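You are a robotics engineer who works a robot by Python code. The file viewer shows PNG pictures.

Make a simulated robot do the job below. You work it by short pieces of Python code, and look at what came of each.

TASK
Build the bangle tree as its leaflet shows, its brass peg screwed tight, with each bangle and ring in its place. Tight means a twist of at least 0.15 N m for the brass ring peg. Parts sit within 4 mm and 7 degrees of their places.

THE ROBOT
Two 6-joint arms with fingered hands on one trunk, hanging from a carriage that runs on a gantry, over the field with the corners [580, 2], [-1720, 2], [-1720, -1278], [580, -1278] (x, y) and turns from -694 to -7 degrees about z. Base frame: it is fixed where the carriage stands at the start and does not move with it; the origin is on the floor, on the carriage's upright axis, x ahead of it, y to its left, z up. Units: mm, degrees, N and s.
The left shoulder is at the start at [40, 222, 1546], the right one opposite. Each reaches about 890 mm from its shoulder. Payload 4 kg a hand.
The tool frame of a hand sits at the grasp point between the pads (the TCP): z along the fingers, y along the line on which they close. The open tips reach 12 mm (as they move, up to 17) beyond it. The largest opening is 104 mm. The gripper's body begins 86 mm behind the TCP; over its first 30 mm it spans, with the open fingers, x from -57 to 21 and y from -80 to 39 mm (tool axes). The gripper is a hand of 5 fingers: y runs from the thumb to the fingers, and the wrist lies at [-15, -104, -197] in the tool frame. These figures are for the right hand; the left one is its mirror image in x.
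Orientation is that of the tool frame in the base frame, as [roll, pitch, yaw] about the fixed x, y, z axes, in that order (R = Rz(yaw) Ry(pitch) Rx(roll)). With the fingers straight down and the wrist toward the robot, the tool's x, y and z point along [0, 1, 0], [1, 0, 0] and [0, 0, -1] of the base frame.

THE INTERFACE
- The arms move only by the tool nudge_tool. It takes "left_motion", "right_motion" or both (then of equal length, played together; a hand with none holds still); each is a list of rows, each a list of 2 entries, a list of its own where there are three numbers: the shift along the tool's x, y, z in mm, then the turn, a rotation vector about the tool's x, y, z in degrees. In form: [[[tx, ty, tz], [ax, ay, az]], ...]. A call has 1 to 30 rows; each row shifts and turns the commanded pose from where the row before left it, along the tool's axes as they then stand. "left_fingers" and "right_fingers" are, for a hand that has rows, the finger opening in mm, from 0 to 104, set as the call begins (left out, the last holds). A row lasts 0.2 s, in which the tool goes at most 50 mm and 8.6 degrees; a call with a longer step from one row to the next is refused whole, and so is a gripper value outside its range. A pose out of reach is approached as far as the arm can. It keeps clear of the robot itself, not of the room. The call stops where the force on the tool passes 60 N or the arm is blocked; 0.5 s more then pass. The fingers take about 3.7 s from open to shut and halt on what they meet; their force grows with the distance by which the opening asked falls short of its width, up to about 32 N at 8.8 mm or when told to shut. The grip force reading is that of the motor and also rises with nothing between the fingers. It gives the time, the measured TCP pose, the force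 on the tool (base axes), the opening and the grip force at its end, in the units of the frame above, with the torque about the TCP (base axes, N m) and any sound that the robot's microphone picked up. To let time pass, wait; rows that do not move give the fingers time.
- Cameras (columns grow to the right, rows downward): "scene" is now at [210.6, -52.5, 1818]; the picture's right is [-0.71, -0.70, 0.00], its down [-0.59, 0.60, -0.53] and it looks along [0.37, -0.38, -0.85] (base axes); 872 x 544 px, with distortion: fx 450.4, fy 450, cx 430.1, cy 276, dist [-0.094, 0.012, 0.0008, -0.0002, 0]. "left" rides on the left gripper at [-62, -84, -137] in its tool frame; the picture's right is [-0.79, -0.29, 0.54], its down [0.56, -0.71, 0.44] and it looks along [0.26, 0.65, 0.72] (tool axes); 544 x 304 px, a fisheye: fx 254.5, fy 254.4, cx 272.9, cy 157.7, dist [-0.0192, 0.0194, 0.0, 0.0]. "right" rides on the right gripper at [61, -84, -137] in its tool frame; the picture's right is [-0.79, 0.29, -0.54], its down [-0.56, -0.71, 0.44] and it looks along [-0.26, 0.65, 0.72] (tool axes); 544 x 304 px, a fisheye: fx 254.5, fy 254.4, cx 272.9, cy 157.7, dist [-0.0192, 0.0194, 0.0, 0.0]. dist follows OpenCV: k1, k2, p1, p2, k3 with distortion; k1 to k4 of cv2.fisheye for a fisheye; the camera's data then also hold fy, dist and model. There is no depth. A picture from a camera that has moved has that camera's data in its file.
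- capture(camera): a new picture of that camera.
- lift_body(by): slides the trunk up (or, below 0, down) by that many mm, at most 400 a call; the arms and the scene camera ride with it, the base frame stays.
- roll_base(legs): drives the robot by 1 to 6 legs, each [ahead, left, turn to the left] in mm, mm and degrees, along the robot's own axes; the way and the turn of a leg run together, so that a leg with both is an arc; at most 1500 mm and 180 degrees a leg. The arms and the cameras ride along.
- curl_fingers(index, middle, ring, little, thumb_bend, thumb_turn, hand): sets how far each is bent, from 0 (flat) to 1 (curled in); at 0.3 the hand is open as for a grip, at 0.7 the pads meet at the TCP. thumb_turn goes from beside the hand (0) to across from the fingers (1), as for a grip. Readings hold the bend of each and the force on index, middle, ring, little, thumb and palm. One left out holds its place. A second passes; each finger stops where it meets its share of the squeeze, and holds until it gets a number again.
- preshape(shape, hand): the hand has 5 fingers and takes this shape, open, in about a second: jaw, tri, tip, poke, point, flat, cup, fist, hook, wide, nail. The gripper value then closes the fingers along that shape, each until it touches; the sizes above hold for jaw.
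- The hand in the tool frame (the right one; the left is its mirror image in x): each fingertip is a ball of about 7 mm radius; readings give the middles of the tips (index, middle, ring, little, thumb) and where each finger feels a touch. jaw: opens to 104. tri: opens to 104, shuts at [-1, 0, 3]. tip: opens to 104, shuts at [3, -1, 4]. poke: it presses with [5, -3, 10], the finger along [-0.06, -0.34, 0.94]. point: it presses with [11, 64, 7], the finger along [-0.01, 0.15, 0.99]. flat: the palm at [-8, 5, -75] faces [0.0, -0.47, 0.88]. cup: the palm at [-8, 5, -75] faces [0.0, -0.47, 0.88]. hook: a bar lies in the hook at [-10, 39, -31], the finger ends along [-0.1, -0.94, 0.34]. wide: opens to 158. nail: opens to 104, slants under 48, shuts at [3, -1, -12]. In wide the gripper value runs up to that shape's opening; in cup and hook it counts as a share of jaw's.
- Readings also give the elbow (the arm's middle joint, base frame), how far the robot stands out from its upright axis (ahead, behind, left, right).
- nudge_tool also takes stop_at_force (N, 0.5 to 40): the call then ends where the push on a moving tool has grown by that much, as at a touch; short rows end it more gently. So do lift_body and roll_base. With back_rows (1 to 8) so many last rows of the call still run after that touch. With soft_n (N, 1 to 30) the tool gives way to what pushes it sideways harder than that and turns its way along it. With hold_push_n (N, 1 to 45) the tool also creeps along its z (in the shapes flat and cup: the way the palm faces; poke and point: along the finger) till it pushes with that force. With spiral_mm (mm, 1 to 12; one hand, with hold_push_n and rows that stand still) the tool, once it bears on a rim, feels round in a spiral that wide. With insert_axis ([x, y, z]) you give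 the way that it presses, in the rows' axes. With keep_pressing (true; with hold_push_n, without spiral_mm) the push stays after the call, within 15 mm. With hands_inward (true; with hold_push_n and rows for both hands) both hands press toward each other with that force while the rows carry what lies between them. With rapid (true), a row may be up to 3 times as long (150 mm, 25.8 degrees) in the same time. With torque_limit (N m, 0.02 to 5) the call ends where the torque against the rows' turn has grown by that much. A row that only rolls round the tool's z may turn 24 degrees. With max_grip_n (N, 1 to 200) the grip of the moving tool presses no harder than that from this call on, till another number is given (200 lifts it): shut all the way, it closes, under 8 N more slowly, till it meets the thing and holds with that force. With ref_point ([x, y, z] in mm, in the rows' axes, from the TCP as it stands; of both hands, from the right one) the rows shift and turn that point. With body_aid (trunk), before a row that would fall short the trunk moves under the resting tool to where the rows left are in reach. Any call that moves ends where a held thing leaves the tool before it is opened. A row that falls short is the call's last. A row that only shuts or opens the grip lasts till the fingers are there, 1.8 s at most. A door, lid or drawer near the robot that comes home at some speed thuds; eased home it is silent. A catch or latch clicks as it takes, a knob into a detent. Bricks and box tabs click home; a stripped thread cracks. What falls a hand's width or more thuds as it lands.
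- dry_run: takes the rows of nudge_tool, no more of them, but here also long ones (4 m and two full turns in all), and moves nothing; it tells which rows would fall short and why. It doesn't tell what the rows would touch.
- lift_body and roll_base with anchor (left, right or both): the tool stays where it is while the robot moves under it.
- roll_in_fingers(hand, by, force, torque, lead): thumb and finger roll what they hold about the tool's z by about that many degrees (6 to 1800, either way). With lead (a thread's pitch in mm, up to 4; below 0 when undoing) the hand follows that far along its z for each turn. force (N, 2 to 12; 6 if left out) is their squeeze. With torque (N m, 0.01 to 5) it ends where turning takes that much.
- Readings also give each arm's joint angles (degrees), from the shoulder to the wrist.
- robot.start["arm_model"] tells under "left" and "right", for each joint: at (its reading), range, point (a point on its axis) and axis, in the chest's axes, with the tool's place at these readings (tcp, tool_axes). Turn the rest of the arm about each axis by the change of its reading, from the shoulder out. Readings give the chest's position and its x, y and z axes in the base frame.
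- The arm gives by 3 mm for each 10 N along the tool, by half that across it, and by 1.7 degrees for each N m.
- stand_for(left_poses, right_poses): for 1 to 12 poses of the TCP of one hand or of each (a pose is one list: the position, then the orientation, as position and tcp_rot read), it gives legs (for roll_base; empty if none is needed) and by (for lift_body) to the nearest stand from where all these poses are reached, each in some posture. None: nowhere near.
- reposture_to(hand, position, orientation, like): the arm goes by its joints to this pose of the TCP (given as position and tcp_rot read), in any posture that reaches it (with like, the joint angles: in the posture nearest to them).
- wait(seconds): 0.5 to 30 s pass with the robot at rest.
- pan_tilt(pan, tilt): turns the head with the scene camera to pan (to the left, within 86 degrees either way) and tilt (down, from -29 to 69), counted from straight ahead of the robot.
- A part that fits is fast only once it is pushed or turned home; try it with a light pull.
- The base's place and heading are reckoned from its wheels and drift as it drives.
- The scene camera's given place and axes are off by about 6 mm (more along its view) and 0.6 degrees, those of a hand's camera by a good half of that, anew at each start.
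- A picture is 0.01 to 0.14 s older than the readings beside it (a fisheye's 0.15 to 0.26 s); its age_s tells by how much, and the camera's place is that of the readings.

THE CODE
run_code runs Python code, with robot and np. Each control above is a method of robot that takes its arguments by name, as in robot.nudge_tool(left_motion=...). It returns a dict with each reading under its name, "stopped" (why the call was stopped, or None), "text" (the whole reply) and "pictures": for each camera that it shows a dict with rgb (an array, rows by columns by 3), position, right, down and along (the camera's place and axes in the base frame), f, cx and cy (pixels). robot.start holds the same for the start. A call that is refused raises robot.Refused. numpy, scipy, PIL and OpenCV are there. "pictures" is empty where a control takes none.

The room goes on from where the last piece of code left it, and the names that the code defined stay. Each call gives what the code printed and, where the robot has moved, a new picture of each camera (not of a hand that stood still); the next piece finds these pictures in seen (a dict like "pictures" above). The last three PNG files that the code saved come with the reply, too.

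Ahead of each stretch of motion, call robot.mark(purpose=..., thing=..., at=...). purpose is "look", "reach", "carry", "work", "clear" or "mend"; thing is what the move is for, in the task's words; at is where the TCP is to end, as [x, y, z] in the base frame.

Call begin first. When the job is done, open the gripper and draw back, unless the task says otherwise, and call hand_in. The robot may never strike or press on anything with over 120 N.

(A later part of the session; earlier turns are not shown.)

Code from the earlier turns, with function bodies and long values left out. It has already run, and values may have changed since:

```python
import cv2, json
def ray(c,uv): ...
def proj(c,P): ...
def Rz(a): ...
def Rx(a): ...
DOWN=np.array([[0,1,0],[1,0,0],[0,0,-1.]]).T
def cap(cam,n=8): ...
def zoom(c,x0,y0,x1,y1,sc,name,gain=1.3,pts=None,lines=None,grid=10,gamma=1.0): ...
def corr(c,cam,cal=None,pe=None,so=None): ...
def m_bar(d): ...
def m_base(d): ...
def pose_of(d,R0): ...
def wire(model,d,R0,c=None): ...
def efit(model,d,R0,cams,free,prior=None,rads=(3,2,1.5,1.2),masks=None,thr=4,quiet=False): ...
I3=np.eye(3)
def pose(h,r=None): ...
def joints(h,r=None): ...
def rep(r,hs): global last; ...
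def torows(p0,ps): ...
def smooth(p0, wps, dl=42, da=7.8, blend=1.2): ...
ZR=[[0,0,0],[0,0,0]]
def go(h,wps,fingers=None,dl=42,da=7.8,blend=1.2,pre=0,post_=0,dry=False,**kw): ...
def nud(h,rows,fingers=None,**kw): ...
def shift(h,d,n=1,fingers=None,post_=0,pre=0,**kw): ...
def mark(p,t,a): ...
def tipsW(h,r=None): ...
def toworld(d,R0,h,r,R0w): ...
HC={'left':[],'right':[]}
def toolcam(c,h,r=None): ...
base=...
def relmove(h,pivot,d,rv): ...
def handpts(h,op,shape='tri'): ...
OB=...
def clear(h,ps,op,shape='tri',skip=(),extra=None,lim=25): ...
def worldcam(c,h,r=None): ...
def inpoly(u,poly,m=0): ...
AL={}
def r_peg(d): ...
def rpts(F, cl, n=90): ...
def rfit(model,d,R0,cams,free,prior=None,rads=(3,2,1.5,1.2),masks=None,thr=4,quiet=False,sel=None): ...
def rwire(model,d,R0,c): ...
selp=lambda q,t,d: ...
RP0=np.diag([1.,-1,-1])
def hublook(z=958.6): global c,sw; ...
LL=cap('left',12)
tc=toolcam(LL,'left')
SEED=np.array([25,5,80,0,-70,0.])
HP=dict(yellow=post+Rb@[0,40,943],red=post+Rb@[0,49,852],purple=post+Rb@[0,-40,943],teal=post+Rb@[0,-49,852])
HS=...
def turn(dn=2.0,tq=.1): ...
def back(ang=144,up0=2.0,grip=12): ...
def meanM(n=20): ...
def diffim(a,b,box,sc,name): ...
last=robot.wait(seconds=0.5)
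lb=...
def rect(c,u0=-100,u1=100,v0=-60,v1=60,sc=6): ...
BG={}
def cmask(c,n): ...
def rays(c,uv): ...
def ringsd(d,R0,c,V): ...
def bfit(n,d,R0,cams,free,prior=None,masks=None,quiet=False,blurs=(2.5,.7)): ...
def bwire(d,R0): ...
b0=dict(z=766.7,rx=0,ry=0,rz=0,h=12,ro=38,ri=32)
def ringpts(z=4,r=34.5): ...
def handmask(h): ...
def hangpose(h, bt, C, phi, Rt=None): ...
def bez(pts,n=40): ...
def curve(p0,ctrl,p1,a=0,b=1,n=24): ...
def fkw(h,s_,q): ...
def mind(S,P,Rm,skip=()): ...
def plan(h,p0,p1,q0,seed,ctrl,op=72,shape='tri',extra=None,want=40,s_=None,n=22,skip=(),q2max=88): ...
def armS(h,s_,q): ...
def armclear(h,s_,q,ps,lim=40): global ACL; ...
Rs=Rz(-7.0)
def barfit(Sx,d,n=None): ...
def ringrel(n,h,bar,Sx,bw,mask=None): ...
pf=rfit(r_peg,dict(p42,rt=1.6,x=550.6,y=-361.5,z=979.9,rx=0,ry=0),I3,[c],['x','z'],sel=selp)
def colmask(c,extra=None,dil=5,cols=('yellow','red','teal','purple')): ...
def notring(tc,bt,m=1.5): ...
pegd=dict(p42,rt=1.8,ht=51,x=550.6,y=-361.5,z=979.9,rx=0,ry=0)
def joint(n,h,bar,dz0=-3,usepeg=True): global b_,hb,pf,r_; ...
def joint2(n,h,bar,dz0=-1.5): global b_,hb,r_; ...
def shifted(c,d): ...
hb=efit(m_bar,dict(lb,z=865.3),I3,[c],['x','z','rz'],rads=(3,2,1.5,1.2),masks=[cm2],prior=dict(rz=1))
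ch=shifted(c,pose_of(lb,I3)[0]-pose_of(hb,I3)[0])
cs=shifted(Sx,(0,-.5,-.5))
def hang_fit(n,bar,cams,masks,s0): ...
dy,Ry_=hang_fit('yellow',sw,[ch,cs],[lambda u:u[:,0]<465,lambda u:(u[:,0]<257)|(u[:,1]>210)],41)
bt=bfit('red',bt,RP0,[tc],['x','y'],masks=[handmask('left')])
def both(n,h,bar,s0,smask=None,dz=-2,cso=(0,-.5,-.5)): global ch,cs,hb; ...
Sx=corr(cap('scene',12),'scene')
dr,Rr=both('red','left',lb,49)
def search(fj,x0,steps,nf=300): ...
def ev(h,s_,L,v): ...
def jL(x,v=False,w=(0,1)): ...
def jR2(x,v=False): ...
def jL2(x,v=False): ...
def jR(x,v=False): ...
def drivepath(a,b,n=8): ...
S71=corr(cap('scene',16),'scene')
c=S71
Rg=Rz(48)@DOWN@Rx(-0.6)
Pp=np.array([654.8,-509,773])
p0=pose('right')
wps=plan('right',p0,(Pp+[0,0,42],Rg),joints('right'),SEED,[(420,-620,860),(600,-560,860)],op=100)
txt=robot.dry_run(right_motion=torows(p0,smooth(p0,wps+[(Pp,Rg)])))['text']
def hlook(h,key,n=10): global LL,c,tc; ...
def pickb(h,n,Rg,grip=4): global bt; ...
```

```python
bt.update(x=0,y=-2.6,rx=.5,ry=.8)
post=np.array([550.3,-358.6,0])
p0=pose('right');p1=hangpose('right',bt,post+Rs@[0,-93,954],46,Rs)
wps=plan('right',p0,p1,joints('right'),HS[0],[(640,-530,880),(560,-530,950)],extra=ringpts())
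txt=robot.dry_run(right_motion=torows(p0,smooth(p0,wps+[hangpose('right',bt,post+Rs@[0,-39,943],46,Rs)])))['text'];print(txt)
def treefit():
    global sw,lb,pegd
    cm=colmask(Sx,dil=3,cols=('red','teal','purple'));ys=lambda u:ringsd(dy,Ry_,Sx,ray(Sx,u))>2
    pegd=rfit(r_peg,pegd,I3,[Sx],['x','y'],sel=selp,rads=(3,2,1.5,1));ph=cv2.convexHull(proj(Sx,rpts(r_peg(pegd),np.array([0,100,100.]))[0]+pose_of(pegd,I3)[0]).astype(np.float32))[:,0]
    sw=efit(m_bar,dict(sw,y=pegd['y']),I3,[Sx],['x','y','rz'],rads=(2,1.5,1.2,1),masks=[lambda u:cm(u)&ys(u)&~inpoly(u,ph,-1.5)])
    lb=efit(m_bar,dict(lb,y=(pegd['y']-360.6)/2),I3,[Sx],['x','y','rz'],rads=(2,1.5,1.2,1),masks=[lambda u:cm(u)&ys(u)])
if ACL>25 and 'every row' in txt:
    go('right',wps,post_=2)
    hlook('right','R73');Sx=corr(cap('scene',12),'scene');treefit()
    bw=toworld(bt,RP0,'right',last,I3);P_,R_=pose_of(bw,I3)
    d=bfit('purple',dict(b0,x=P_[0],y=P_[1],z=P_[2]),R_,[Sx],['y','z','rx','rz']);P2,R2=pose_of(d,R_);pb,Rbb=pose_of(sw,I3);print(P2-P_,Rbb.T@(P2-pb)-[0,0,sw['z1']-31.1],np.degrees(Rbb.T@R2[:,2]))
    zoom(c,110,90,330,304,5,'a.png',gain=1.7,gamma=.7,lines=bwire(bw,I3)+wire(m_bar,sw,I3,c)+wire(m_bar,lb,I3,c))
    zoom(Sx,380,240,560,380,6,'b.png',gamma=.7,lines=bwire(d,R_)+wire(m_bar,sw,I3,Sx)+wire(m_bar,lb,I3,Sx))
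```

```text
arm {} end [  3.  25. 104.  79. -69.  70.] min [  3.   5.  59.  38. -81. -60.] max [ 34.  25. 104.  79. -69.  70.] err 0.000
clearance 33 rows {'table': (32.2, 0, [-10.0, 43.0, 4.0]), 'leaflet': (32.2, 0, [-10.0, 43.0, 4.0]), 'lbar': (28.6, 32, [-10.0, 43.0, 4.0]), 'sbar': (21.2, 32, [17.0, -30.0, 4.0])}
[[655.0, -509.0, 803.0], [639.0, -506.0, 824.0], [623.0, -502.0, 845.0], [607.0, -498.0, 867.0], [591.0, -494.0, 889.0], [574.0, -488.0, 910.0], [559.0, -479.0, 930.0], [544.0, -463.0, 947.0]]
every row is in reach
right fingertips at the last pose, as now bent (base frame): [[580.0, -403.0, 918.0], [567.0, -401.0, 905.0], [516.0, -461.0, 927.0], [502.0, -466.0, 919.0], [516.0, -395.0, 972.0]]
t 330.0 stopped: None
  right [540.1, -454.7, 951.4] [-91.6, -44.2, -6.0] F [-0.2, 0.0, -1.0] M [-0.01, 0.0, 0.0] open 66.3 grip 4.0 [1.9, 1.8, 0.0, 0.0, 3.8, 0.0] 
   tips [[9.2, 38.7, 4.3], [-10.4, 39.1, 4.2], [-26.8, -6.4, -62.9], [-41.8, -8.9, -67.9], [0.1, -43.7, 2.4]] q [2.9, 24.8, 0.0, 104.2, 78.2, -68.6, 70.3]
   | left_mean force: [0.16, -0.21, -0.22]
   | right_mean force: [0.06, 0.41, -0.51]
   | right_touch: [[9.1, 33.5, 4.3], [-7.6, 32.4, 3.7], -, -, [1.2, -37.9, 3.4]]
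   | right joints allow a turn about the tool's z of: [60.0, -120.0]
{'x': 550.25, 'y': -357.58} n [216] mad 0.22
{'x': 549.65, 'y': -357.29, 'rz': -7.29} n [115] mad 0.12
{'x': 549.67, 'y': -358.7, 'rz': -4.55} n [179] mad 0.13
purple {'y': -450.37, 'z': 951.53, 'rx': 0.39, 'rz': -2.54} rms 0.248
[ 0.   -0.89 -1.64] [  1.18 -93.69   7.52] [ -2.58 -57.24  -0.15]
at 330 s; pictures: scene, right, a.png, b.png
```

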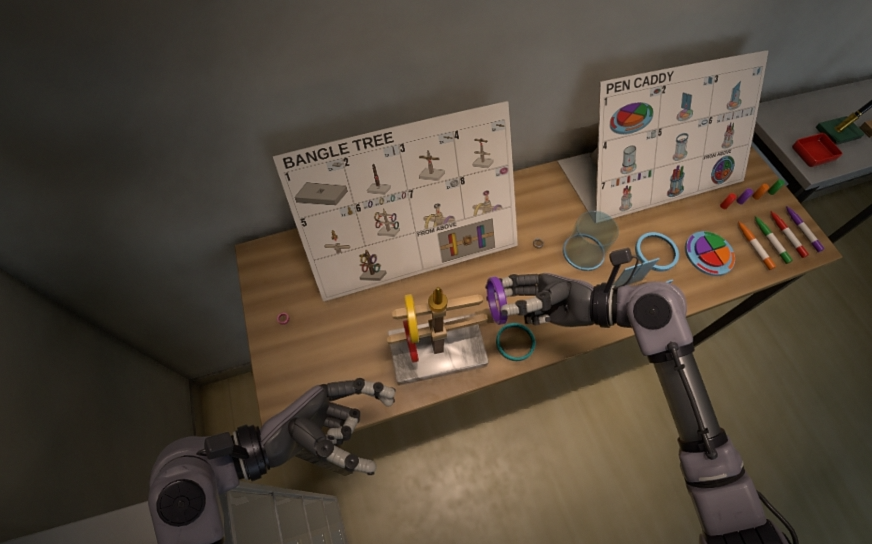

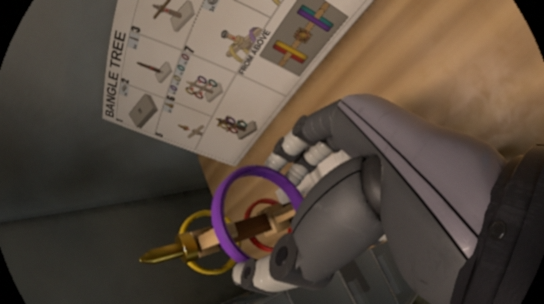

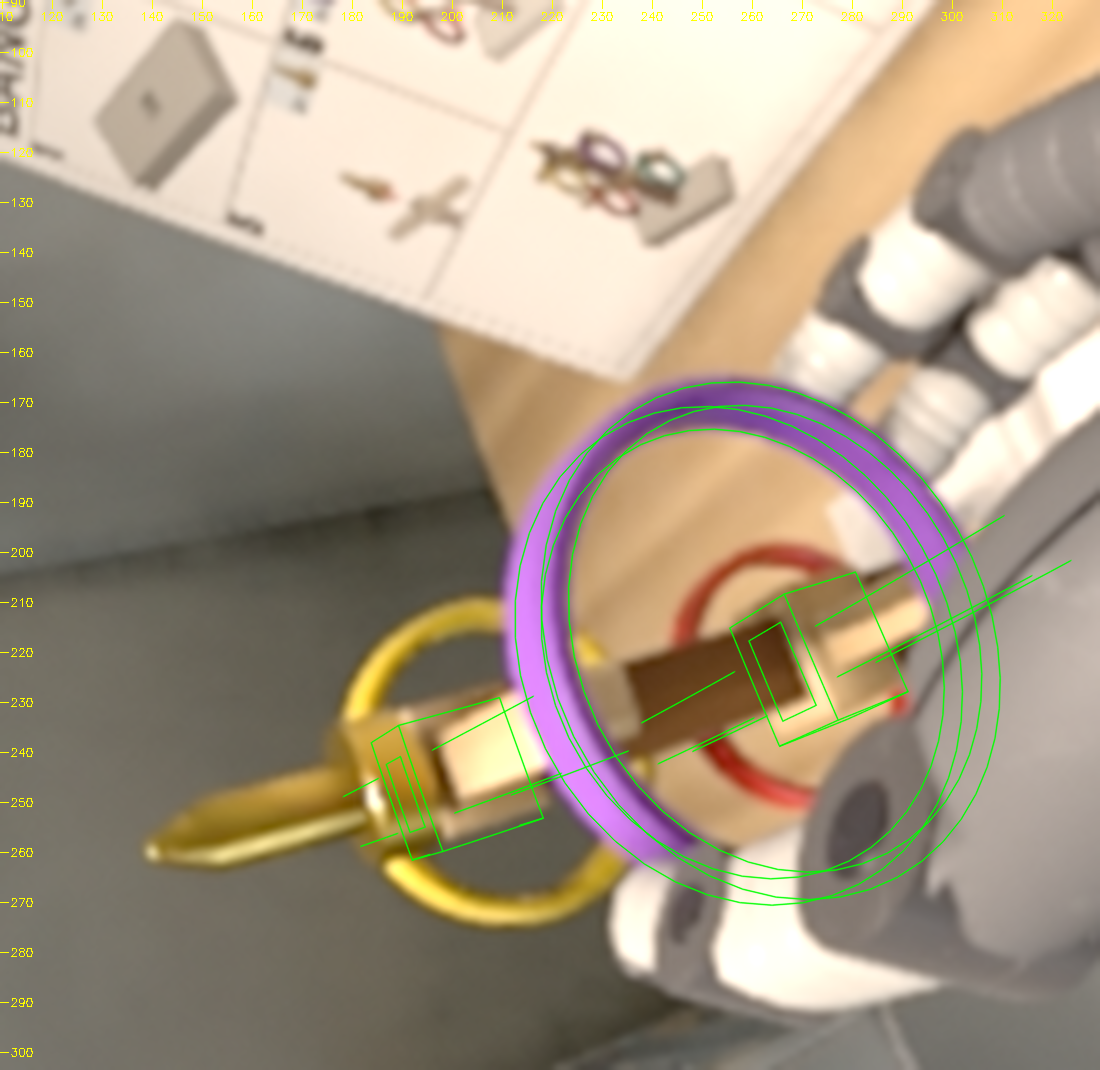

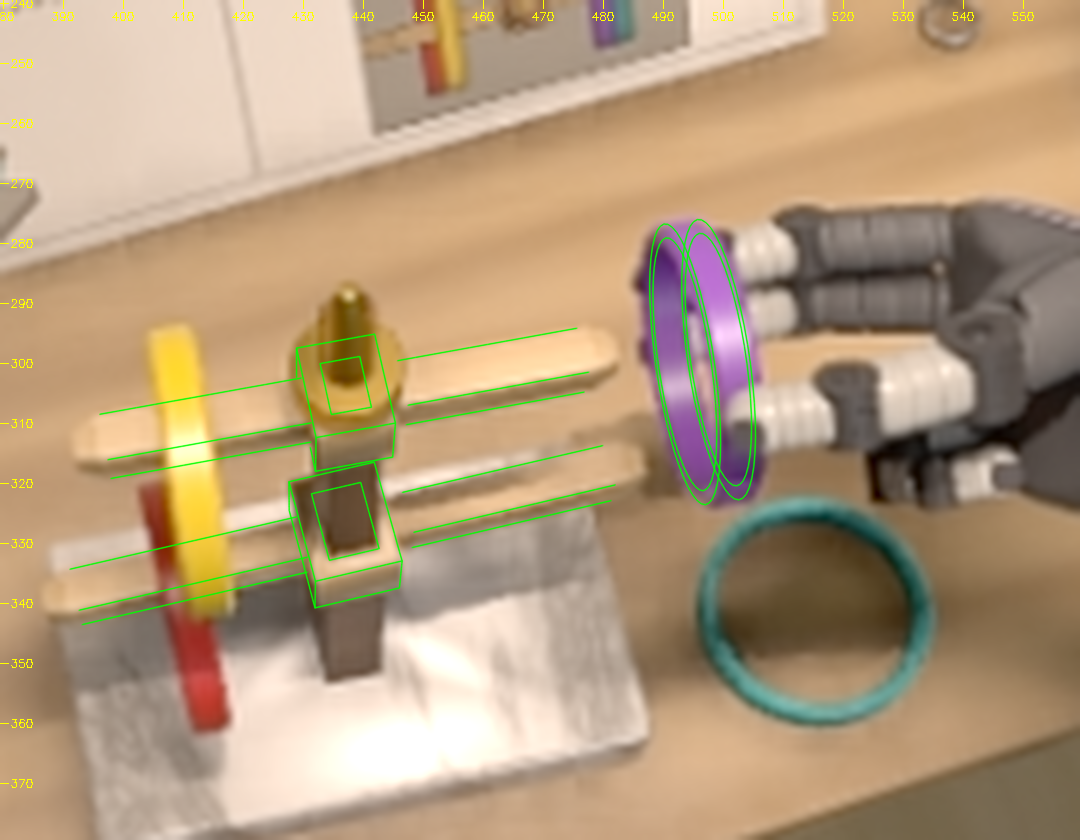

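```python
P0,R0_=pose('right');C=P0+R0_@pose_of(bt,RP0)[0]
go('right',[relmove('right',C,Rs@[-1,44,0],(0,0,2)),relmove('right',C,Rs@[-1,54,-5.5],(0,0,2))+(10,)],dl=20,post_=2)
def fingermask(h,cam,pad=0):
    P,Rm=pose(h);T_=np.array(last[h+'_fingertips']);L=[(T_[4],8),(T_[4]+[0,-8,-4],9),(T_[4]+[0,-12,-16],9)]
    X=np.array([P+Rm@p for p,_ in L]);us=proj(cam,X);rs=np.array([r for _,r in L])*cam['f']/np.linalg.norm(X-cam['position'],axis=1)+1
    return lambda u:(np.linalg.norm(u[:,None]-us,axis=2)>rs).all(1)
def both(n,h,bar,s0,dz=0,pz=6):
    global hb,ch,cs
    hb=efit(m_bar,dict(bar,z=bar['z']+dz),I3,[c],['x','z','rz'],rads=(4,3,2,1.5,1.2),masks=[colmask(c,handmask(h),dil=3)],prior=dict(rz=.5),thr=2.5)
    ch=shifted(c,pose_of(bar,I3)[0]-pose_of(hb,I3)[0]);cs=Sx
    d,R0=hang_fit(n,bar,[ch,cs],[handmask(h),fingermask(h,Sx)],s0);x0=220 if h=='left' else 150
    zoom(ch,x0,130,x0+180,304,5,'a.png',gain=1.7,gamma=.7,lines=wire(m_bar,dict(bar,rz=hb['rz']),I3,ch)+bwire(d,R0))
    u=proj(cs,pose_of(d,R0)[0][None])[0].astype(int);zoom(cs,u[0]-85,u[1]-50,u[0]+55,u[1]+60,7,'b.png',gamma=.7,lines=bwire(d,R0)+wire(m_bar,bar,I3,cs));return d,R0
hlook('right','R74');Sx=corr(cap('scene',12),'scene');treefit();dp,Rp=both('purple','right',sw,-39.5)
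```

```text
t 331.5 stopped: None
  right [545.4, -401.7, 945.9] [-91.6, -44.1, -3.9] F [0.4, 0.1, 0.1] M [-0.03, -0.01, -0.03] open 66.3 grip 4.0 [2.0, 1.7, 0.1, 0.1, 3.8, 0.0] 
   tips [[9.2, 38.7, 4.3], [-10.4, 39.1, 4.2], [-26.8, -6.4, -62.9], [-41.8, -8.9, -67.9], [0.1, -43.7, 2.4]] q [4.0, 14.6, 0.0, 105.2, 69.0, -73.4, 70.4]
   | left_mean force: [0.43, -0.56, 0.1]
   | right_mean force: [-0.72, -0.07, -0.34]
   | right_touch: [[8.8, 34.3, 3.8], [-6.9, 33.6, 4.1], -, -, [0.9, -38.1, 3.2]]
   | right joints allow a turn about the tool's z of: [60.0, -120.0]
{'x': 550.57, 'y': -357.46} n [213] mad 0.18
{'x': 550.0, 'y': -357.19, 'rz': -7.3} n [85] mad 0.12
{'x': 550.03, 'y': -358.6, 'rz': -4.58} n [143] mad 0.13
{'x': 551.53, 'z': 959.38, 'rz': -7.55} n [50] mad 0.19
purple across -1.8 along -40.3 dz 4.1 yaw 0.8 lean 1.0
at 332 s; pictures: scene, right, a.png, b.png
```

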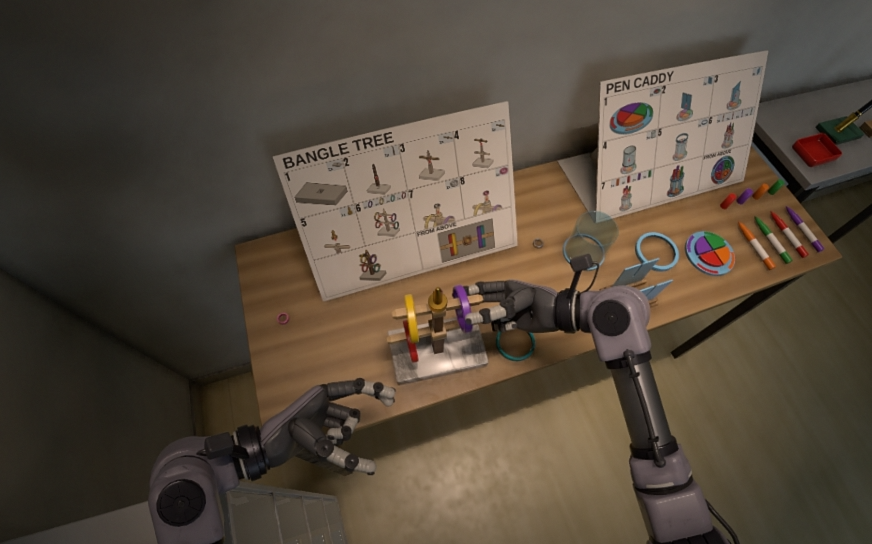

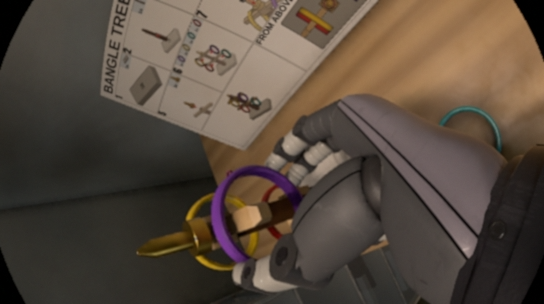

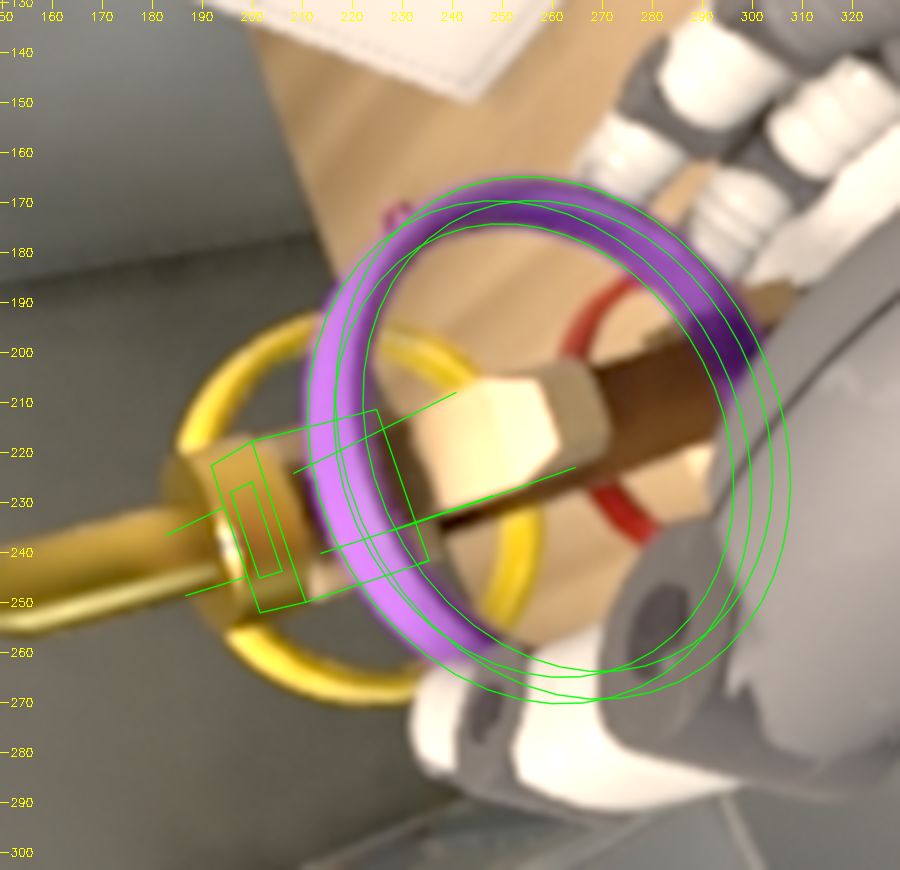

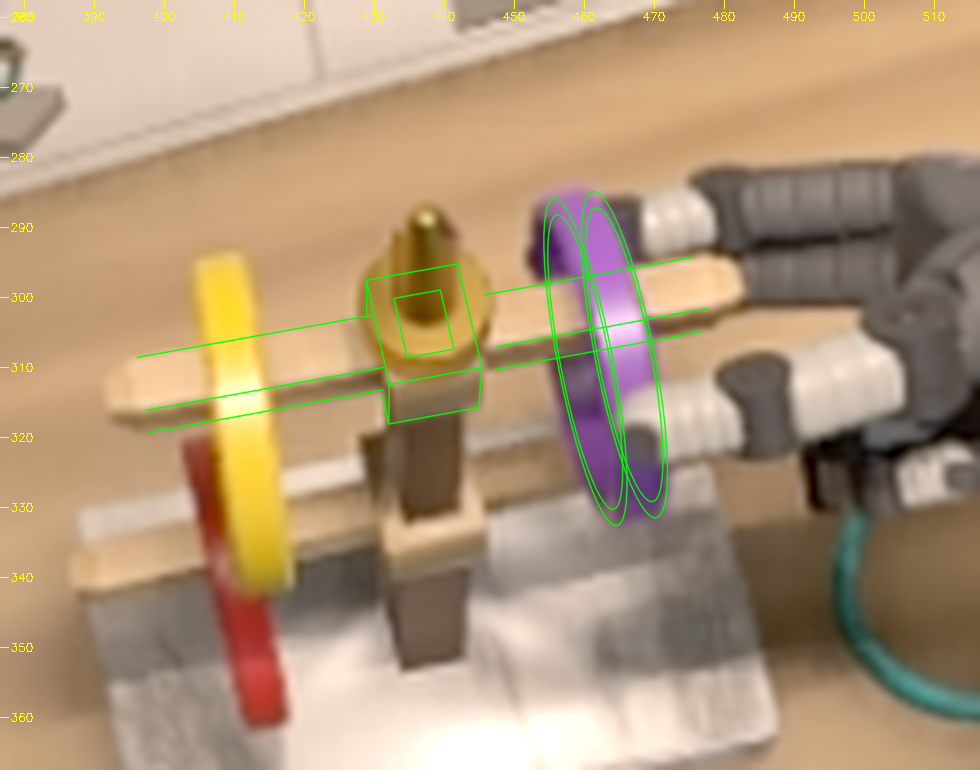

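```python
shift('right',Rs@[1.5,0.5,-4.3],n=3,post_=2)
hlook('right','R75');Sx=corr(cap('scene',12),'scene');treefit();dp,Rp=both('purple','right',sw,-39.5)
```

```text
t 332.6 stopped: None
  right [547.4, -402.3, 941.6] [-91.6, -44.1, -3.9] F [0.0, 0.0, -1.3] M [0.0, 0.02, -0.02] open 69.0 grip 3.6 [2.3, 1.9, 0.0, 0.0, 4.1, 0.0] 
   tips [[9.2, 38.7, 4.3], [-10.4, 39.1, 4.2], [-26.8, -6.4, -62.9], [-41.8, -8.9, -67.9], [0.1, -43.7, 2.4]] q [4.2, 14.5, 0.0, 104.2, 69.1, -73.2, 69.6]
   | left_mean force: [-0.16, -0.06, -0.14]
   | right_mean force: [0.12, -0.1, -0.18]
   | right_touch: [[8.3, 34.6, 4.1], [-7.9, 33.0, 4.2], -, -, [1.1, -37.7, 2.5]]
   | right joints allow a turn about the tool's z of: [60.0, -120.0]
{'x': 550.52, 'y': -357.55} n [213] mad 0.21
{'x': 549.85, 'y': -357.32, 'rz': -7.29} n [85] mad 0.12
{'x': 549.92, 'y': -358.66, 'rz': -4.54} n [147] mad 0.14
{'x': 552.08, 'z': 964.75, 'rz': -7.9} n [46] mad 0.19
purple across -0.2 along -40.8 dz -5.2 yaw 1.1 lean 0.8
at 333 s; pictures: scene, right, a.png, b.png
```

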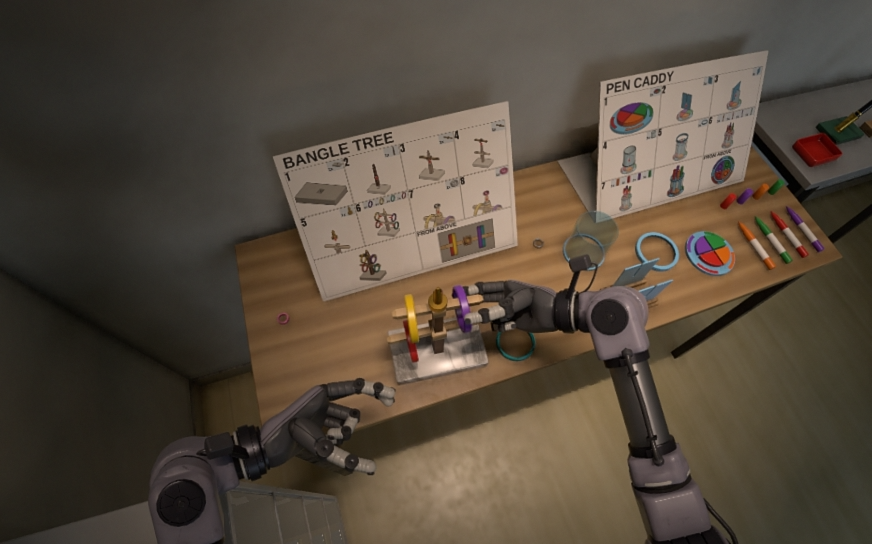

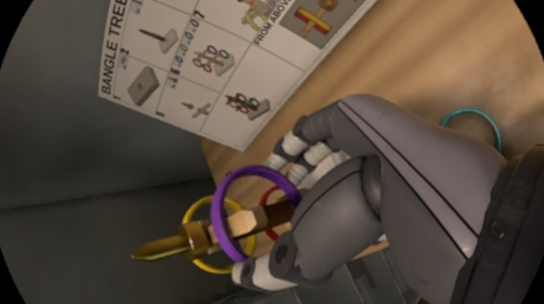

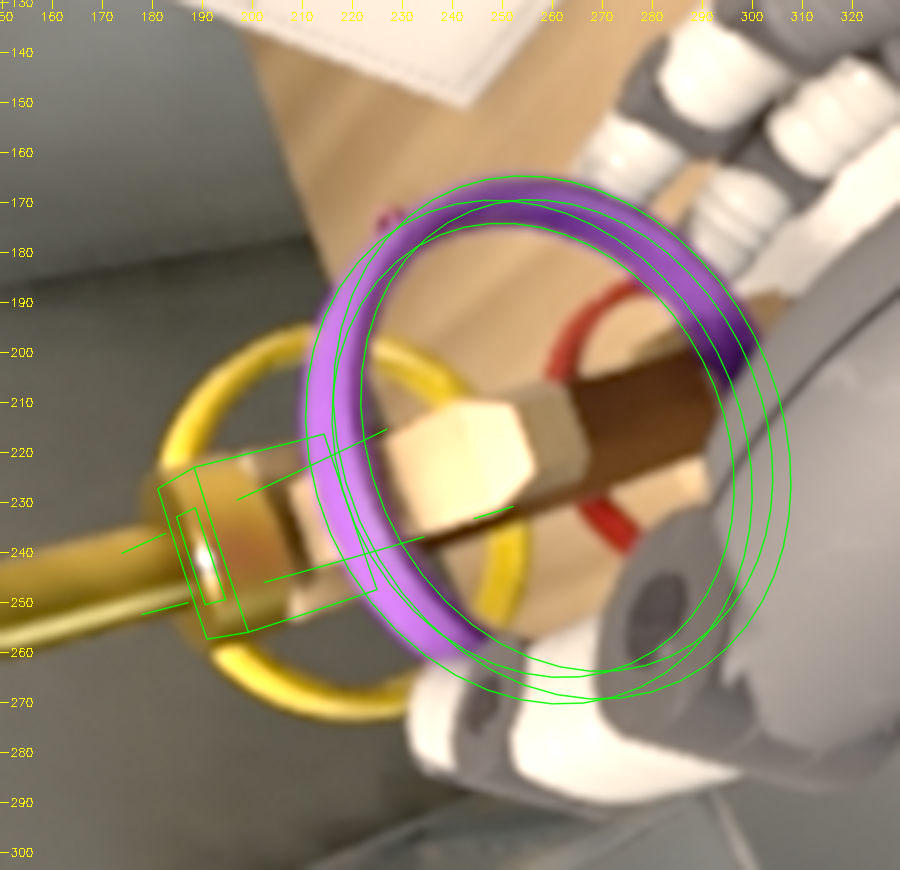

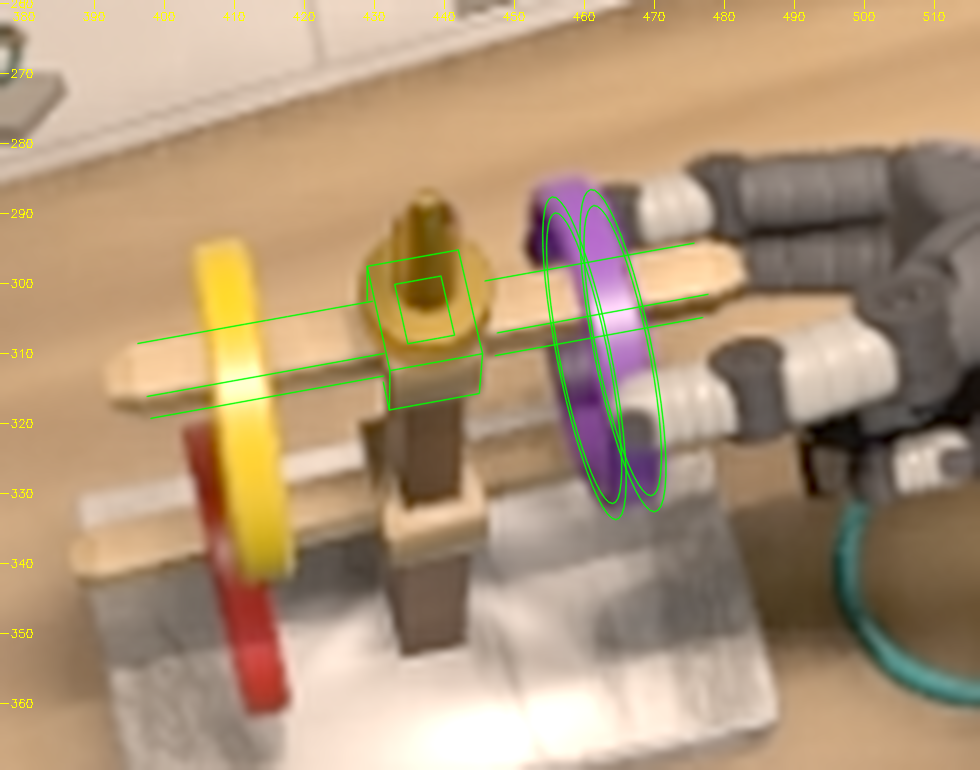

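```python
def bothp(n,h,bar,s0):
    global ch,pf
    pf=rfit(r_peg,dict(pegd,rx=-.9),I3,[c],['x','z'],sel=selp,masks=[colmask(c,dil=3,cols=('purple',))],thr=2.5)
    ch=shifted(c,pose_of(pegd,I3)[0]-pose_of(pf,I3)[0])
    d,R0=hang_fit(n,bar,[ch,Sx],[handmask(h),fingermask(h,Sx)],s0)
    zoom(ch,120,140,320,304,5,'a.png',gain=1.7,gamma=.7,lines=wire(m_bar,dict(bar,rx=-.9),I3,ch)+bwire(d,R0)+rwire(r_peg,pegd,I3,ch))
    u=proj(Sx,pose_of(d,R0)[0][None])[0].astype(int);zoom(Sx,u[0]-85,u[1]-50,u[0]+55,u[1]+60,6,'b.png',gamma=.7,lines=bwire(d,R0)+wire(m_bar,bar,I3,Sx));return d,R0
dp,Rp=bothp('purple','right',sw,-39.5)
```

```text
{'x': 552.15, 'z': 977.93} n [149] mad 0.21
purple across 0.5 along -39.7 dz 2.2 yaw 0.7 lean 0.4
at 333 s; pictures: a.png, b.png
```

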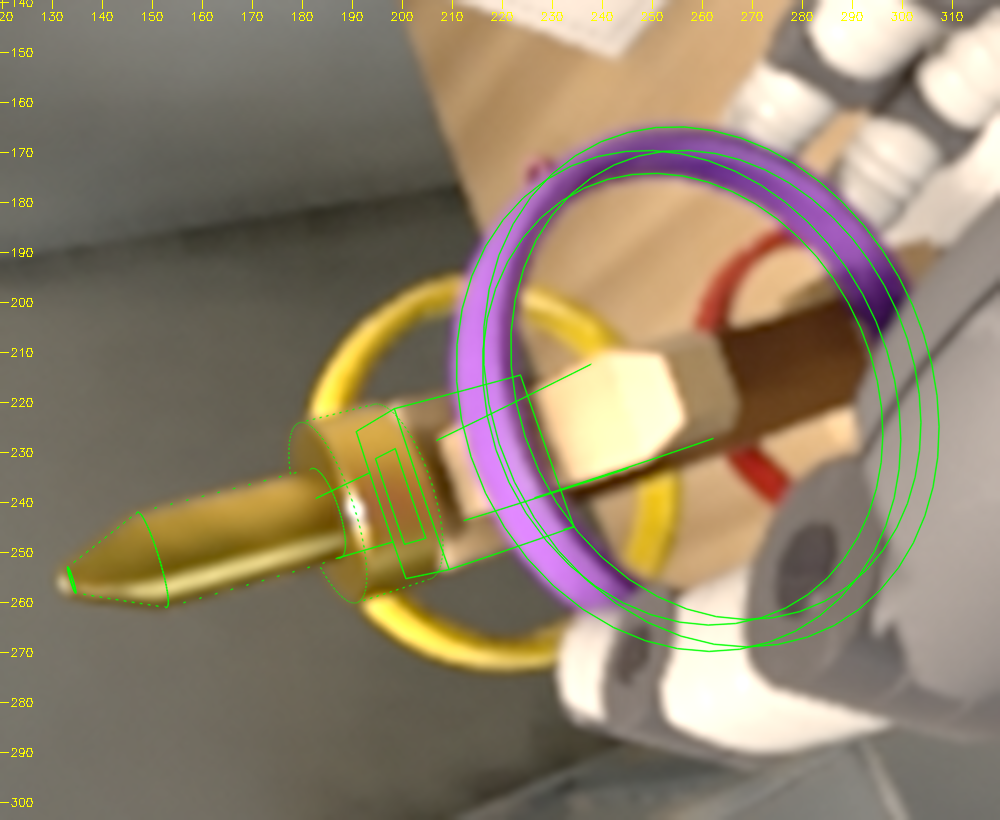

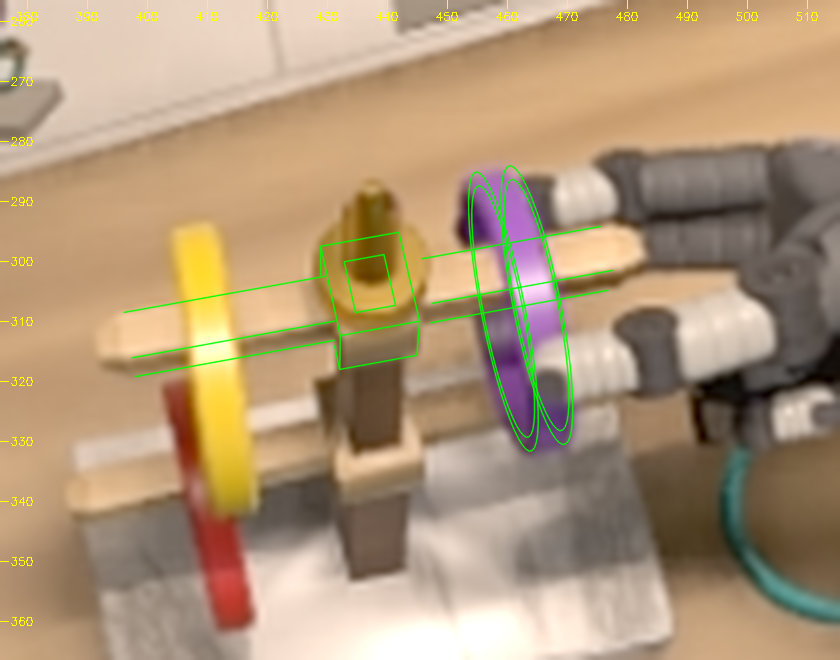

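```python
shift('right',Rs@[-0.3,0,-1.6],n=2,post_=1)
Sx=corr(cap('scene',12),'scene');treefit()
mark('clear','purple bangle',pose('right')[0]+Rs@[0,-55,8])
nud('right',[ZR]*5,fingers=83)
hlook('right','R76');Sx=corr(cap('scene',12),'scene');treefit();dp,Rp=bothp('purple','right',sw,-39.5)
```

```text
t 333.6 stopped: None
  right [547.4, -402.4, 940.1] [-91.6, -44.1, -3.9] F [0.0, -0.6, 1.3] M [-0.01, -0.03, 0.0] open 69.0 grip 3.9 [2.1, 1.6, 0.1, 0.0, 4.1, 0.1] 
   tips [[9.2, 38.7, 4.3], [-10.4, 39.1, 4.2], [-26.8, -6.4, -62.9], [-41.8, -8.9, -67.9], [0.8, -44.0, 2.7]] q [4.1, 14.4, 0.0, 104.0, 69.2, -73.1, 69.3]
   | right_touch: [[9.4, 34.3, 4.2], [-7.8, 32.8, 4.1], -, -, [1.4, -37.3, 2.7]]
   | right joints allow a turn about the tool's z of: [60.0, -120.0]
{'x': 550.84, 'y': -358.63} n [219] mad 0.25
{'x': 550.3, 'y': -357.67, 'rz': -7.23} n [85] mad 0.12
{'x': 550.19, 'y': -359.22, 'rz': -4.68} n [141] mad 0.13
t 335.5 stopped: None
  right [547.3, -402.3, 939.8] [-91.6, -44.1, -3.9] F [0.7, -0.5, 0.3] M [0.03, 0.0, -0.04] open 83.5 grip 0.0 [0.0, 0.0, 0.0, 0.1, 0.0, 0.0] 
   tips [[9.5, 47.9, 4.3], [-9.7, 47.7, 4.2], [-25.7, -6.9, -55.6], [-42.2, -9.5, -62.8], [1.1, -50.0, 3.2]] q [4.1, 14.4, 0.0, 104.0, 69.1, -73.1, 69.3]
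   | left_mean force: [0.09, -0.01, -0.33]
   | right_mean force: [-0.01, 0.09, 0.11]
   | right joints allow a turn about the tool's z of: [60.0, -120.0]
{'x': 550.24, 'y': -360.01} n [218] mad 0.18
{'x': 549.84, 'y': -358.32, 'rz': -7.46} n [82] mad 0.13
{'x': 549.86, 'y': -360.07, 'rz': -4.69} n [137] mad 0.13
{'x': 552.06, 'z': 978.13} n [158] mad 0.26
purple across 0.4 along -40.0 dz 0.3 yaw -0.0 lean 0.6
at 336 s; pictures: scene, right, a.png, b.png
```

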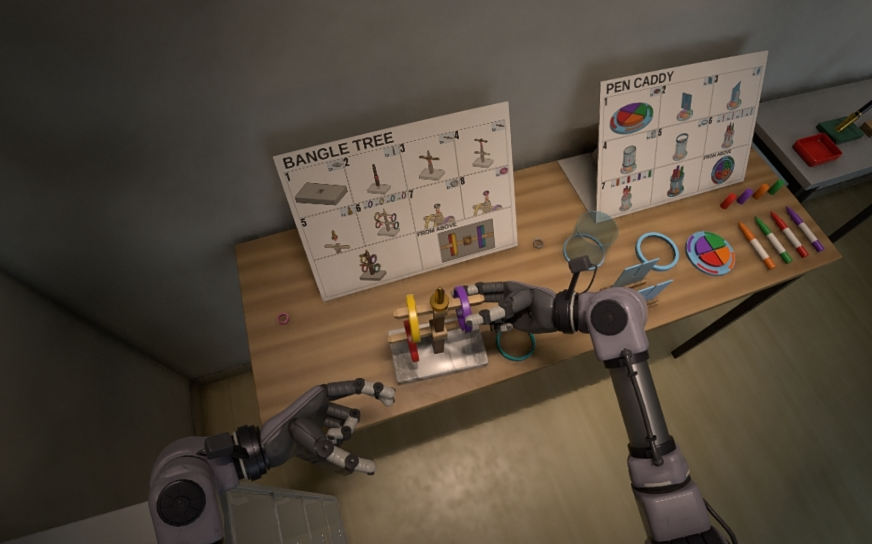

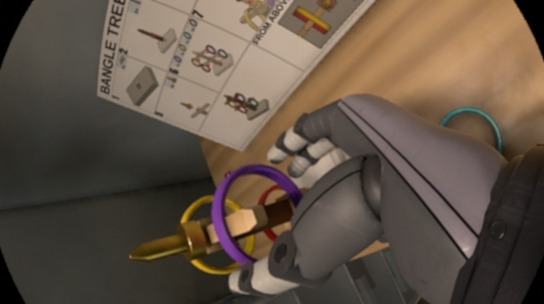

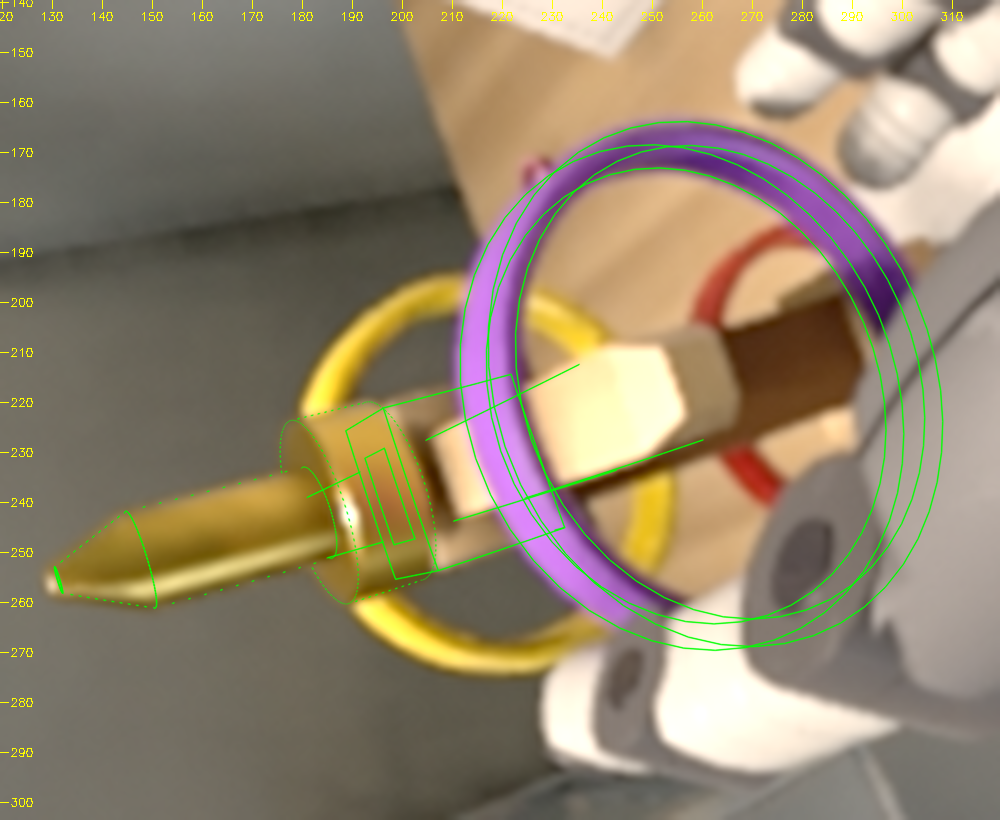

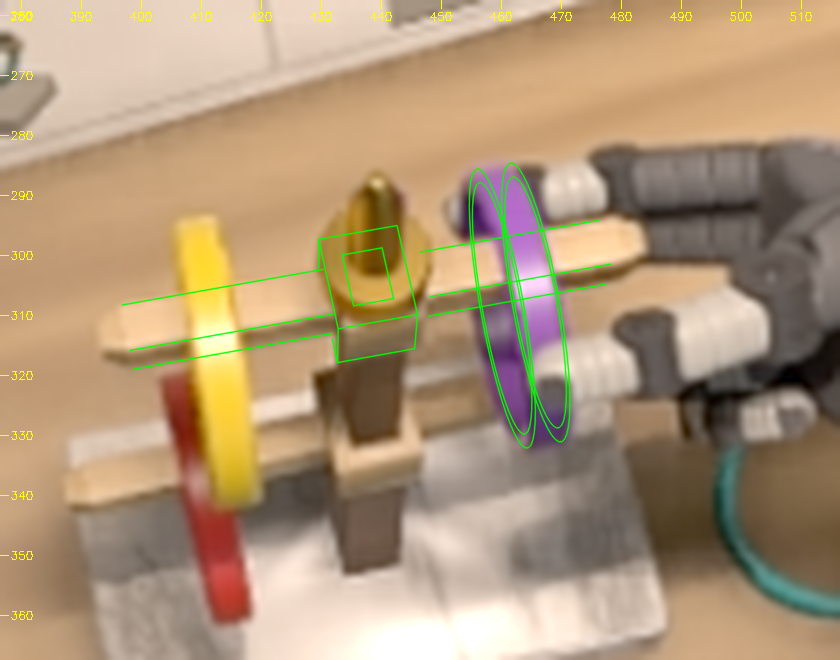

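```python
post=np.array([550.2,-360.2,0]);OB['purple']=(post+Rs@[0,-39,944],Rs,np.array([37,6,37.]))
P0,R0_=pose('right');pa=(P0+Rs@[0,-62,8],R0_)
Rg=Rz(16)@DOWN@Rx(-0.9);Pt=np.array([519,-508,773.])
wps=[(P0+Rs@[0,-18,0],R0_,18),pa]+plan('right',pa,(Pt+[0,-8,40],Rg),joints('right'),SEED,[(525,-520,930),(515,-535,860)],op=84,want=32)
clear('right',[(Pt+[0,-z/5,z],Rg) for z in (30,15,0)],86,skip=('table',),lim=40)
txt=robot.dry_run(right_motion=torows((P0,R0_),smooth((P0,R0_),wps+[(Pt,Rg)])))['text'];print(txt)
if ACL>25 and 'every row' in txt and mind(handpts('right',84),Pt+[0,-8,40],Rg)>15:
    mark('reach','teal bangle',Pt)
    go('right',wps,post_=2)
    hlook('right','R77');BG['teal']=bfit('teal',dict(b0,x=519,y=-508,z=767.5),I3,[c],['x','y'],masks=[handmask('right')])
    zoom(c,150,120,350,304,4,'a.png',gain=1.8,gamma=.7,lines=bwire(BG['teal'],I3))
```

```text
arm {} end [  0.   4. 104.  18. -69. -23.] min [  0.   4. 102.  18. -77. -23.] max [  6.  26. 104.  80. -69.  67.] err 0.000
clearance 29 rows {'lbar': (27.6, 0, [-10.0, 49.0, 4.0]), 'sbar': (37.3, 0, [-0.0, -49.0, 2.0]), 'table': (40.2, 28, [-0.0, -49.0, 2.0]), 'base': (44.2, 28, [8.0, 49.0, 4.0])}
[[540.0, -464.0, 948.0], [538.0, -472.0, 931.0], [535.0, -478.0, 910.0], [531.0, -484.0, 889.0], [527.0, -491.0, 868.0], [524.0, -499.0, 849.0], [523.0, -507.0, 833.0], [520.0, -514.0, 818.0]]
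clearance 3 rows {'base': (28.0, 2, [8.0, 54.0, -7.0]), 'lbar': (35.5, 1, [11.0, 35.0, -68.0])}
every row is in reach
right fingertips at the last pose, as now bent (base frame): [[562.0, -484.0, 769.0], [568.0, -503.0, 769.0], [518.0, -534.0, 828.0], [520.0, -551.0, 834.0], [471.0, -521.0, 769.0]]
t 339.6 stopped: None
  right [518.8, -515.0, 814.1] [178.8, -0.1, 105.9] F [-0.3, 0.3, -0.2] M [0.02, 0.03, -0.01] open 83.5 grip 0.0 [0.1, 0.0, 0.1, 0.0, 0.1, 0.1] 
   tips [[9.5, 47.9, 4.3], [-9.7, 47.7, 4.2], [-25.7, -6.9, -55.6], [-42.2, -9.5, -62.8], [1.1, -50.0, 3.2]] q [0.3, 4.3, 0.0, 103.7, 18.8, -68.5, -22.6]
   | left_mean force: [-0.19, 0.28, 0.18]
   | right_mean force: [-0.04, 0.31, -0.07]
   | right joints allow a turn about the tool's z of: [50.0, -90.0]
teal {'x': 520.33, 'y': -507.7} rms 0.130
at 340 s; pictures: scene, right, a.png
```

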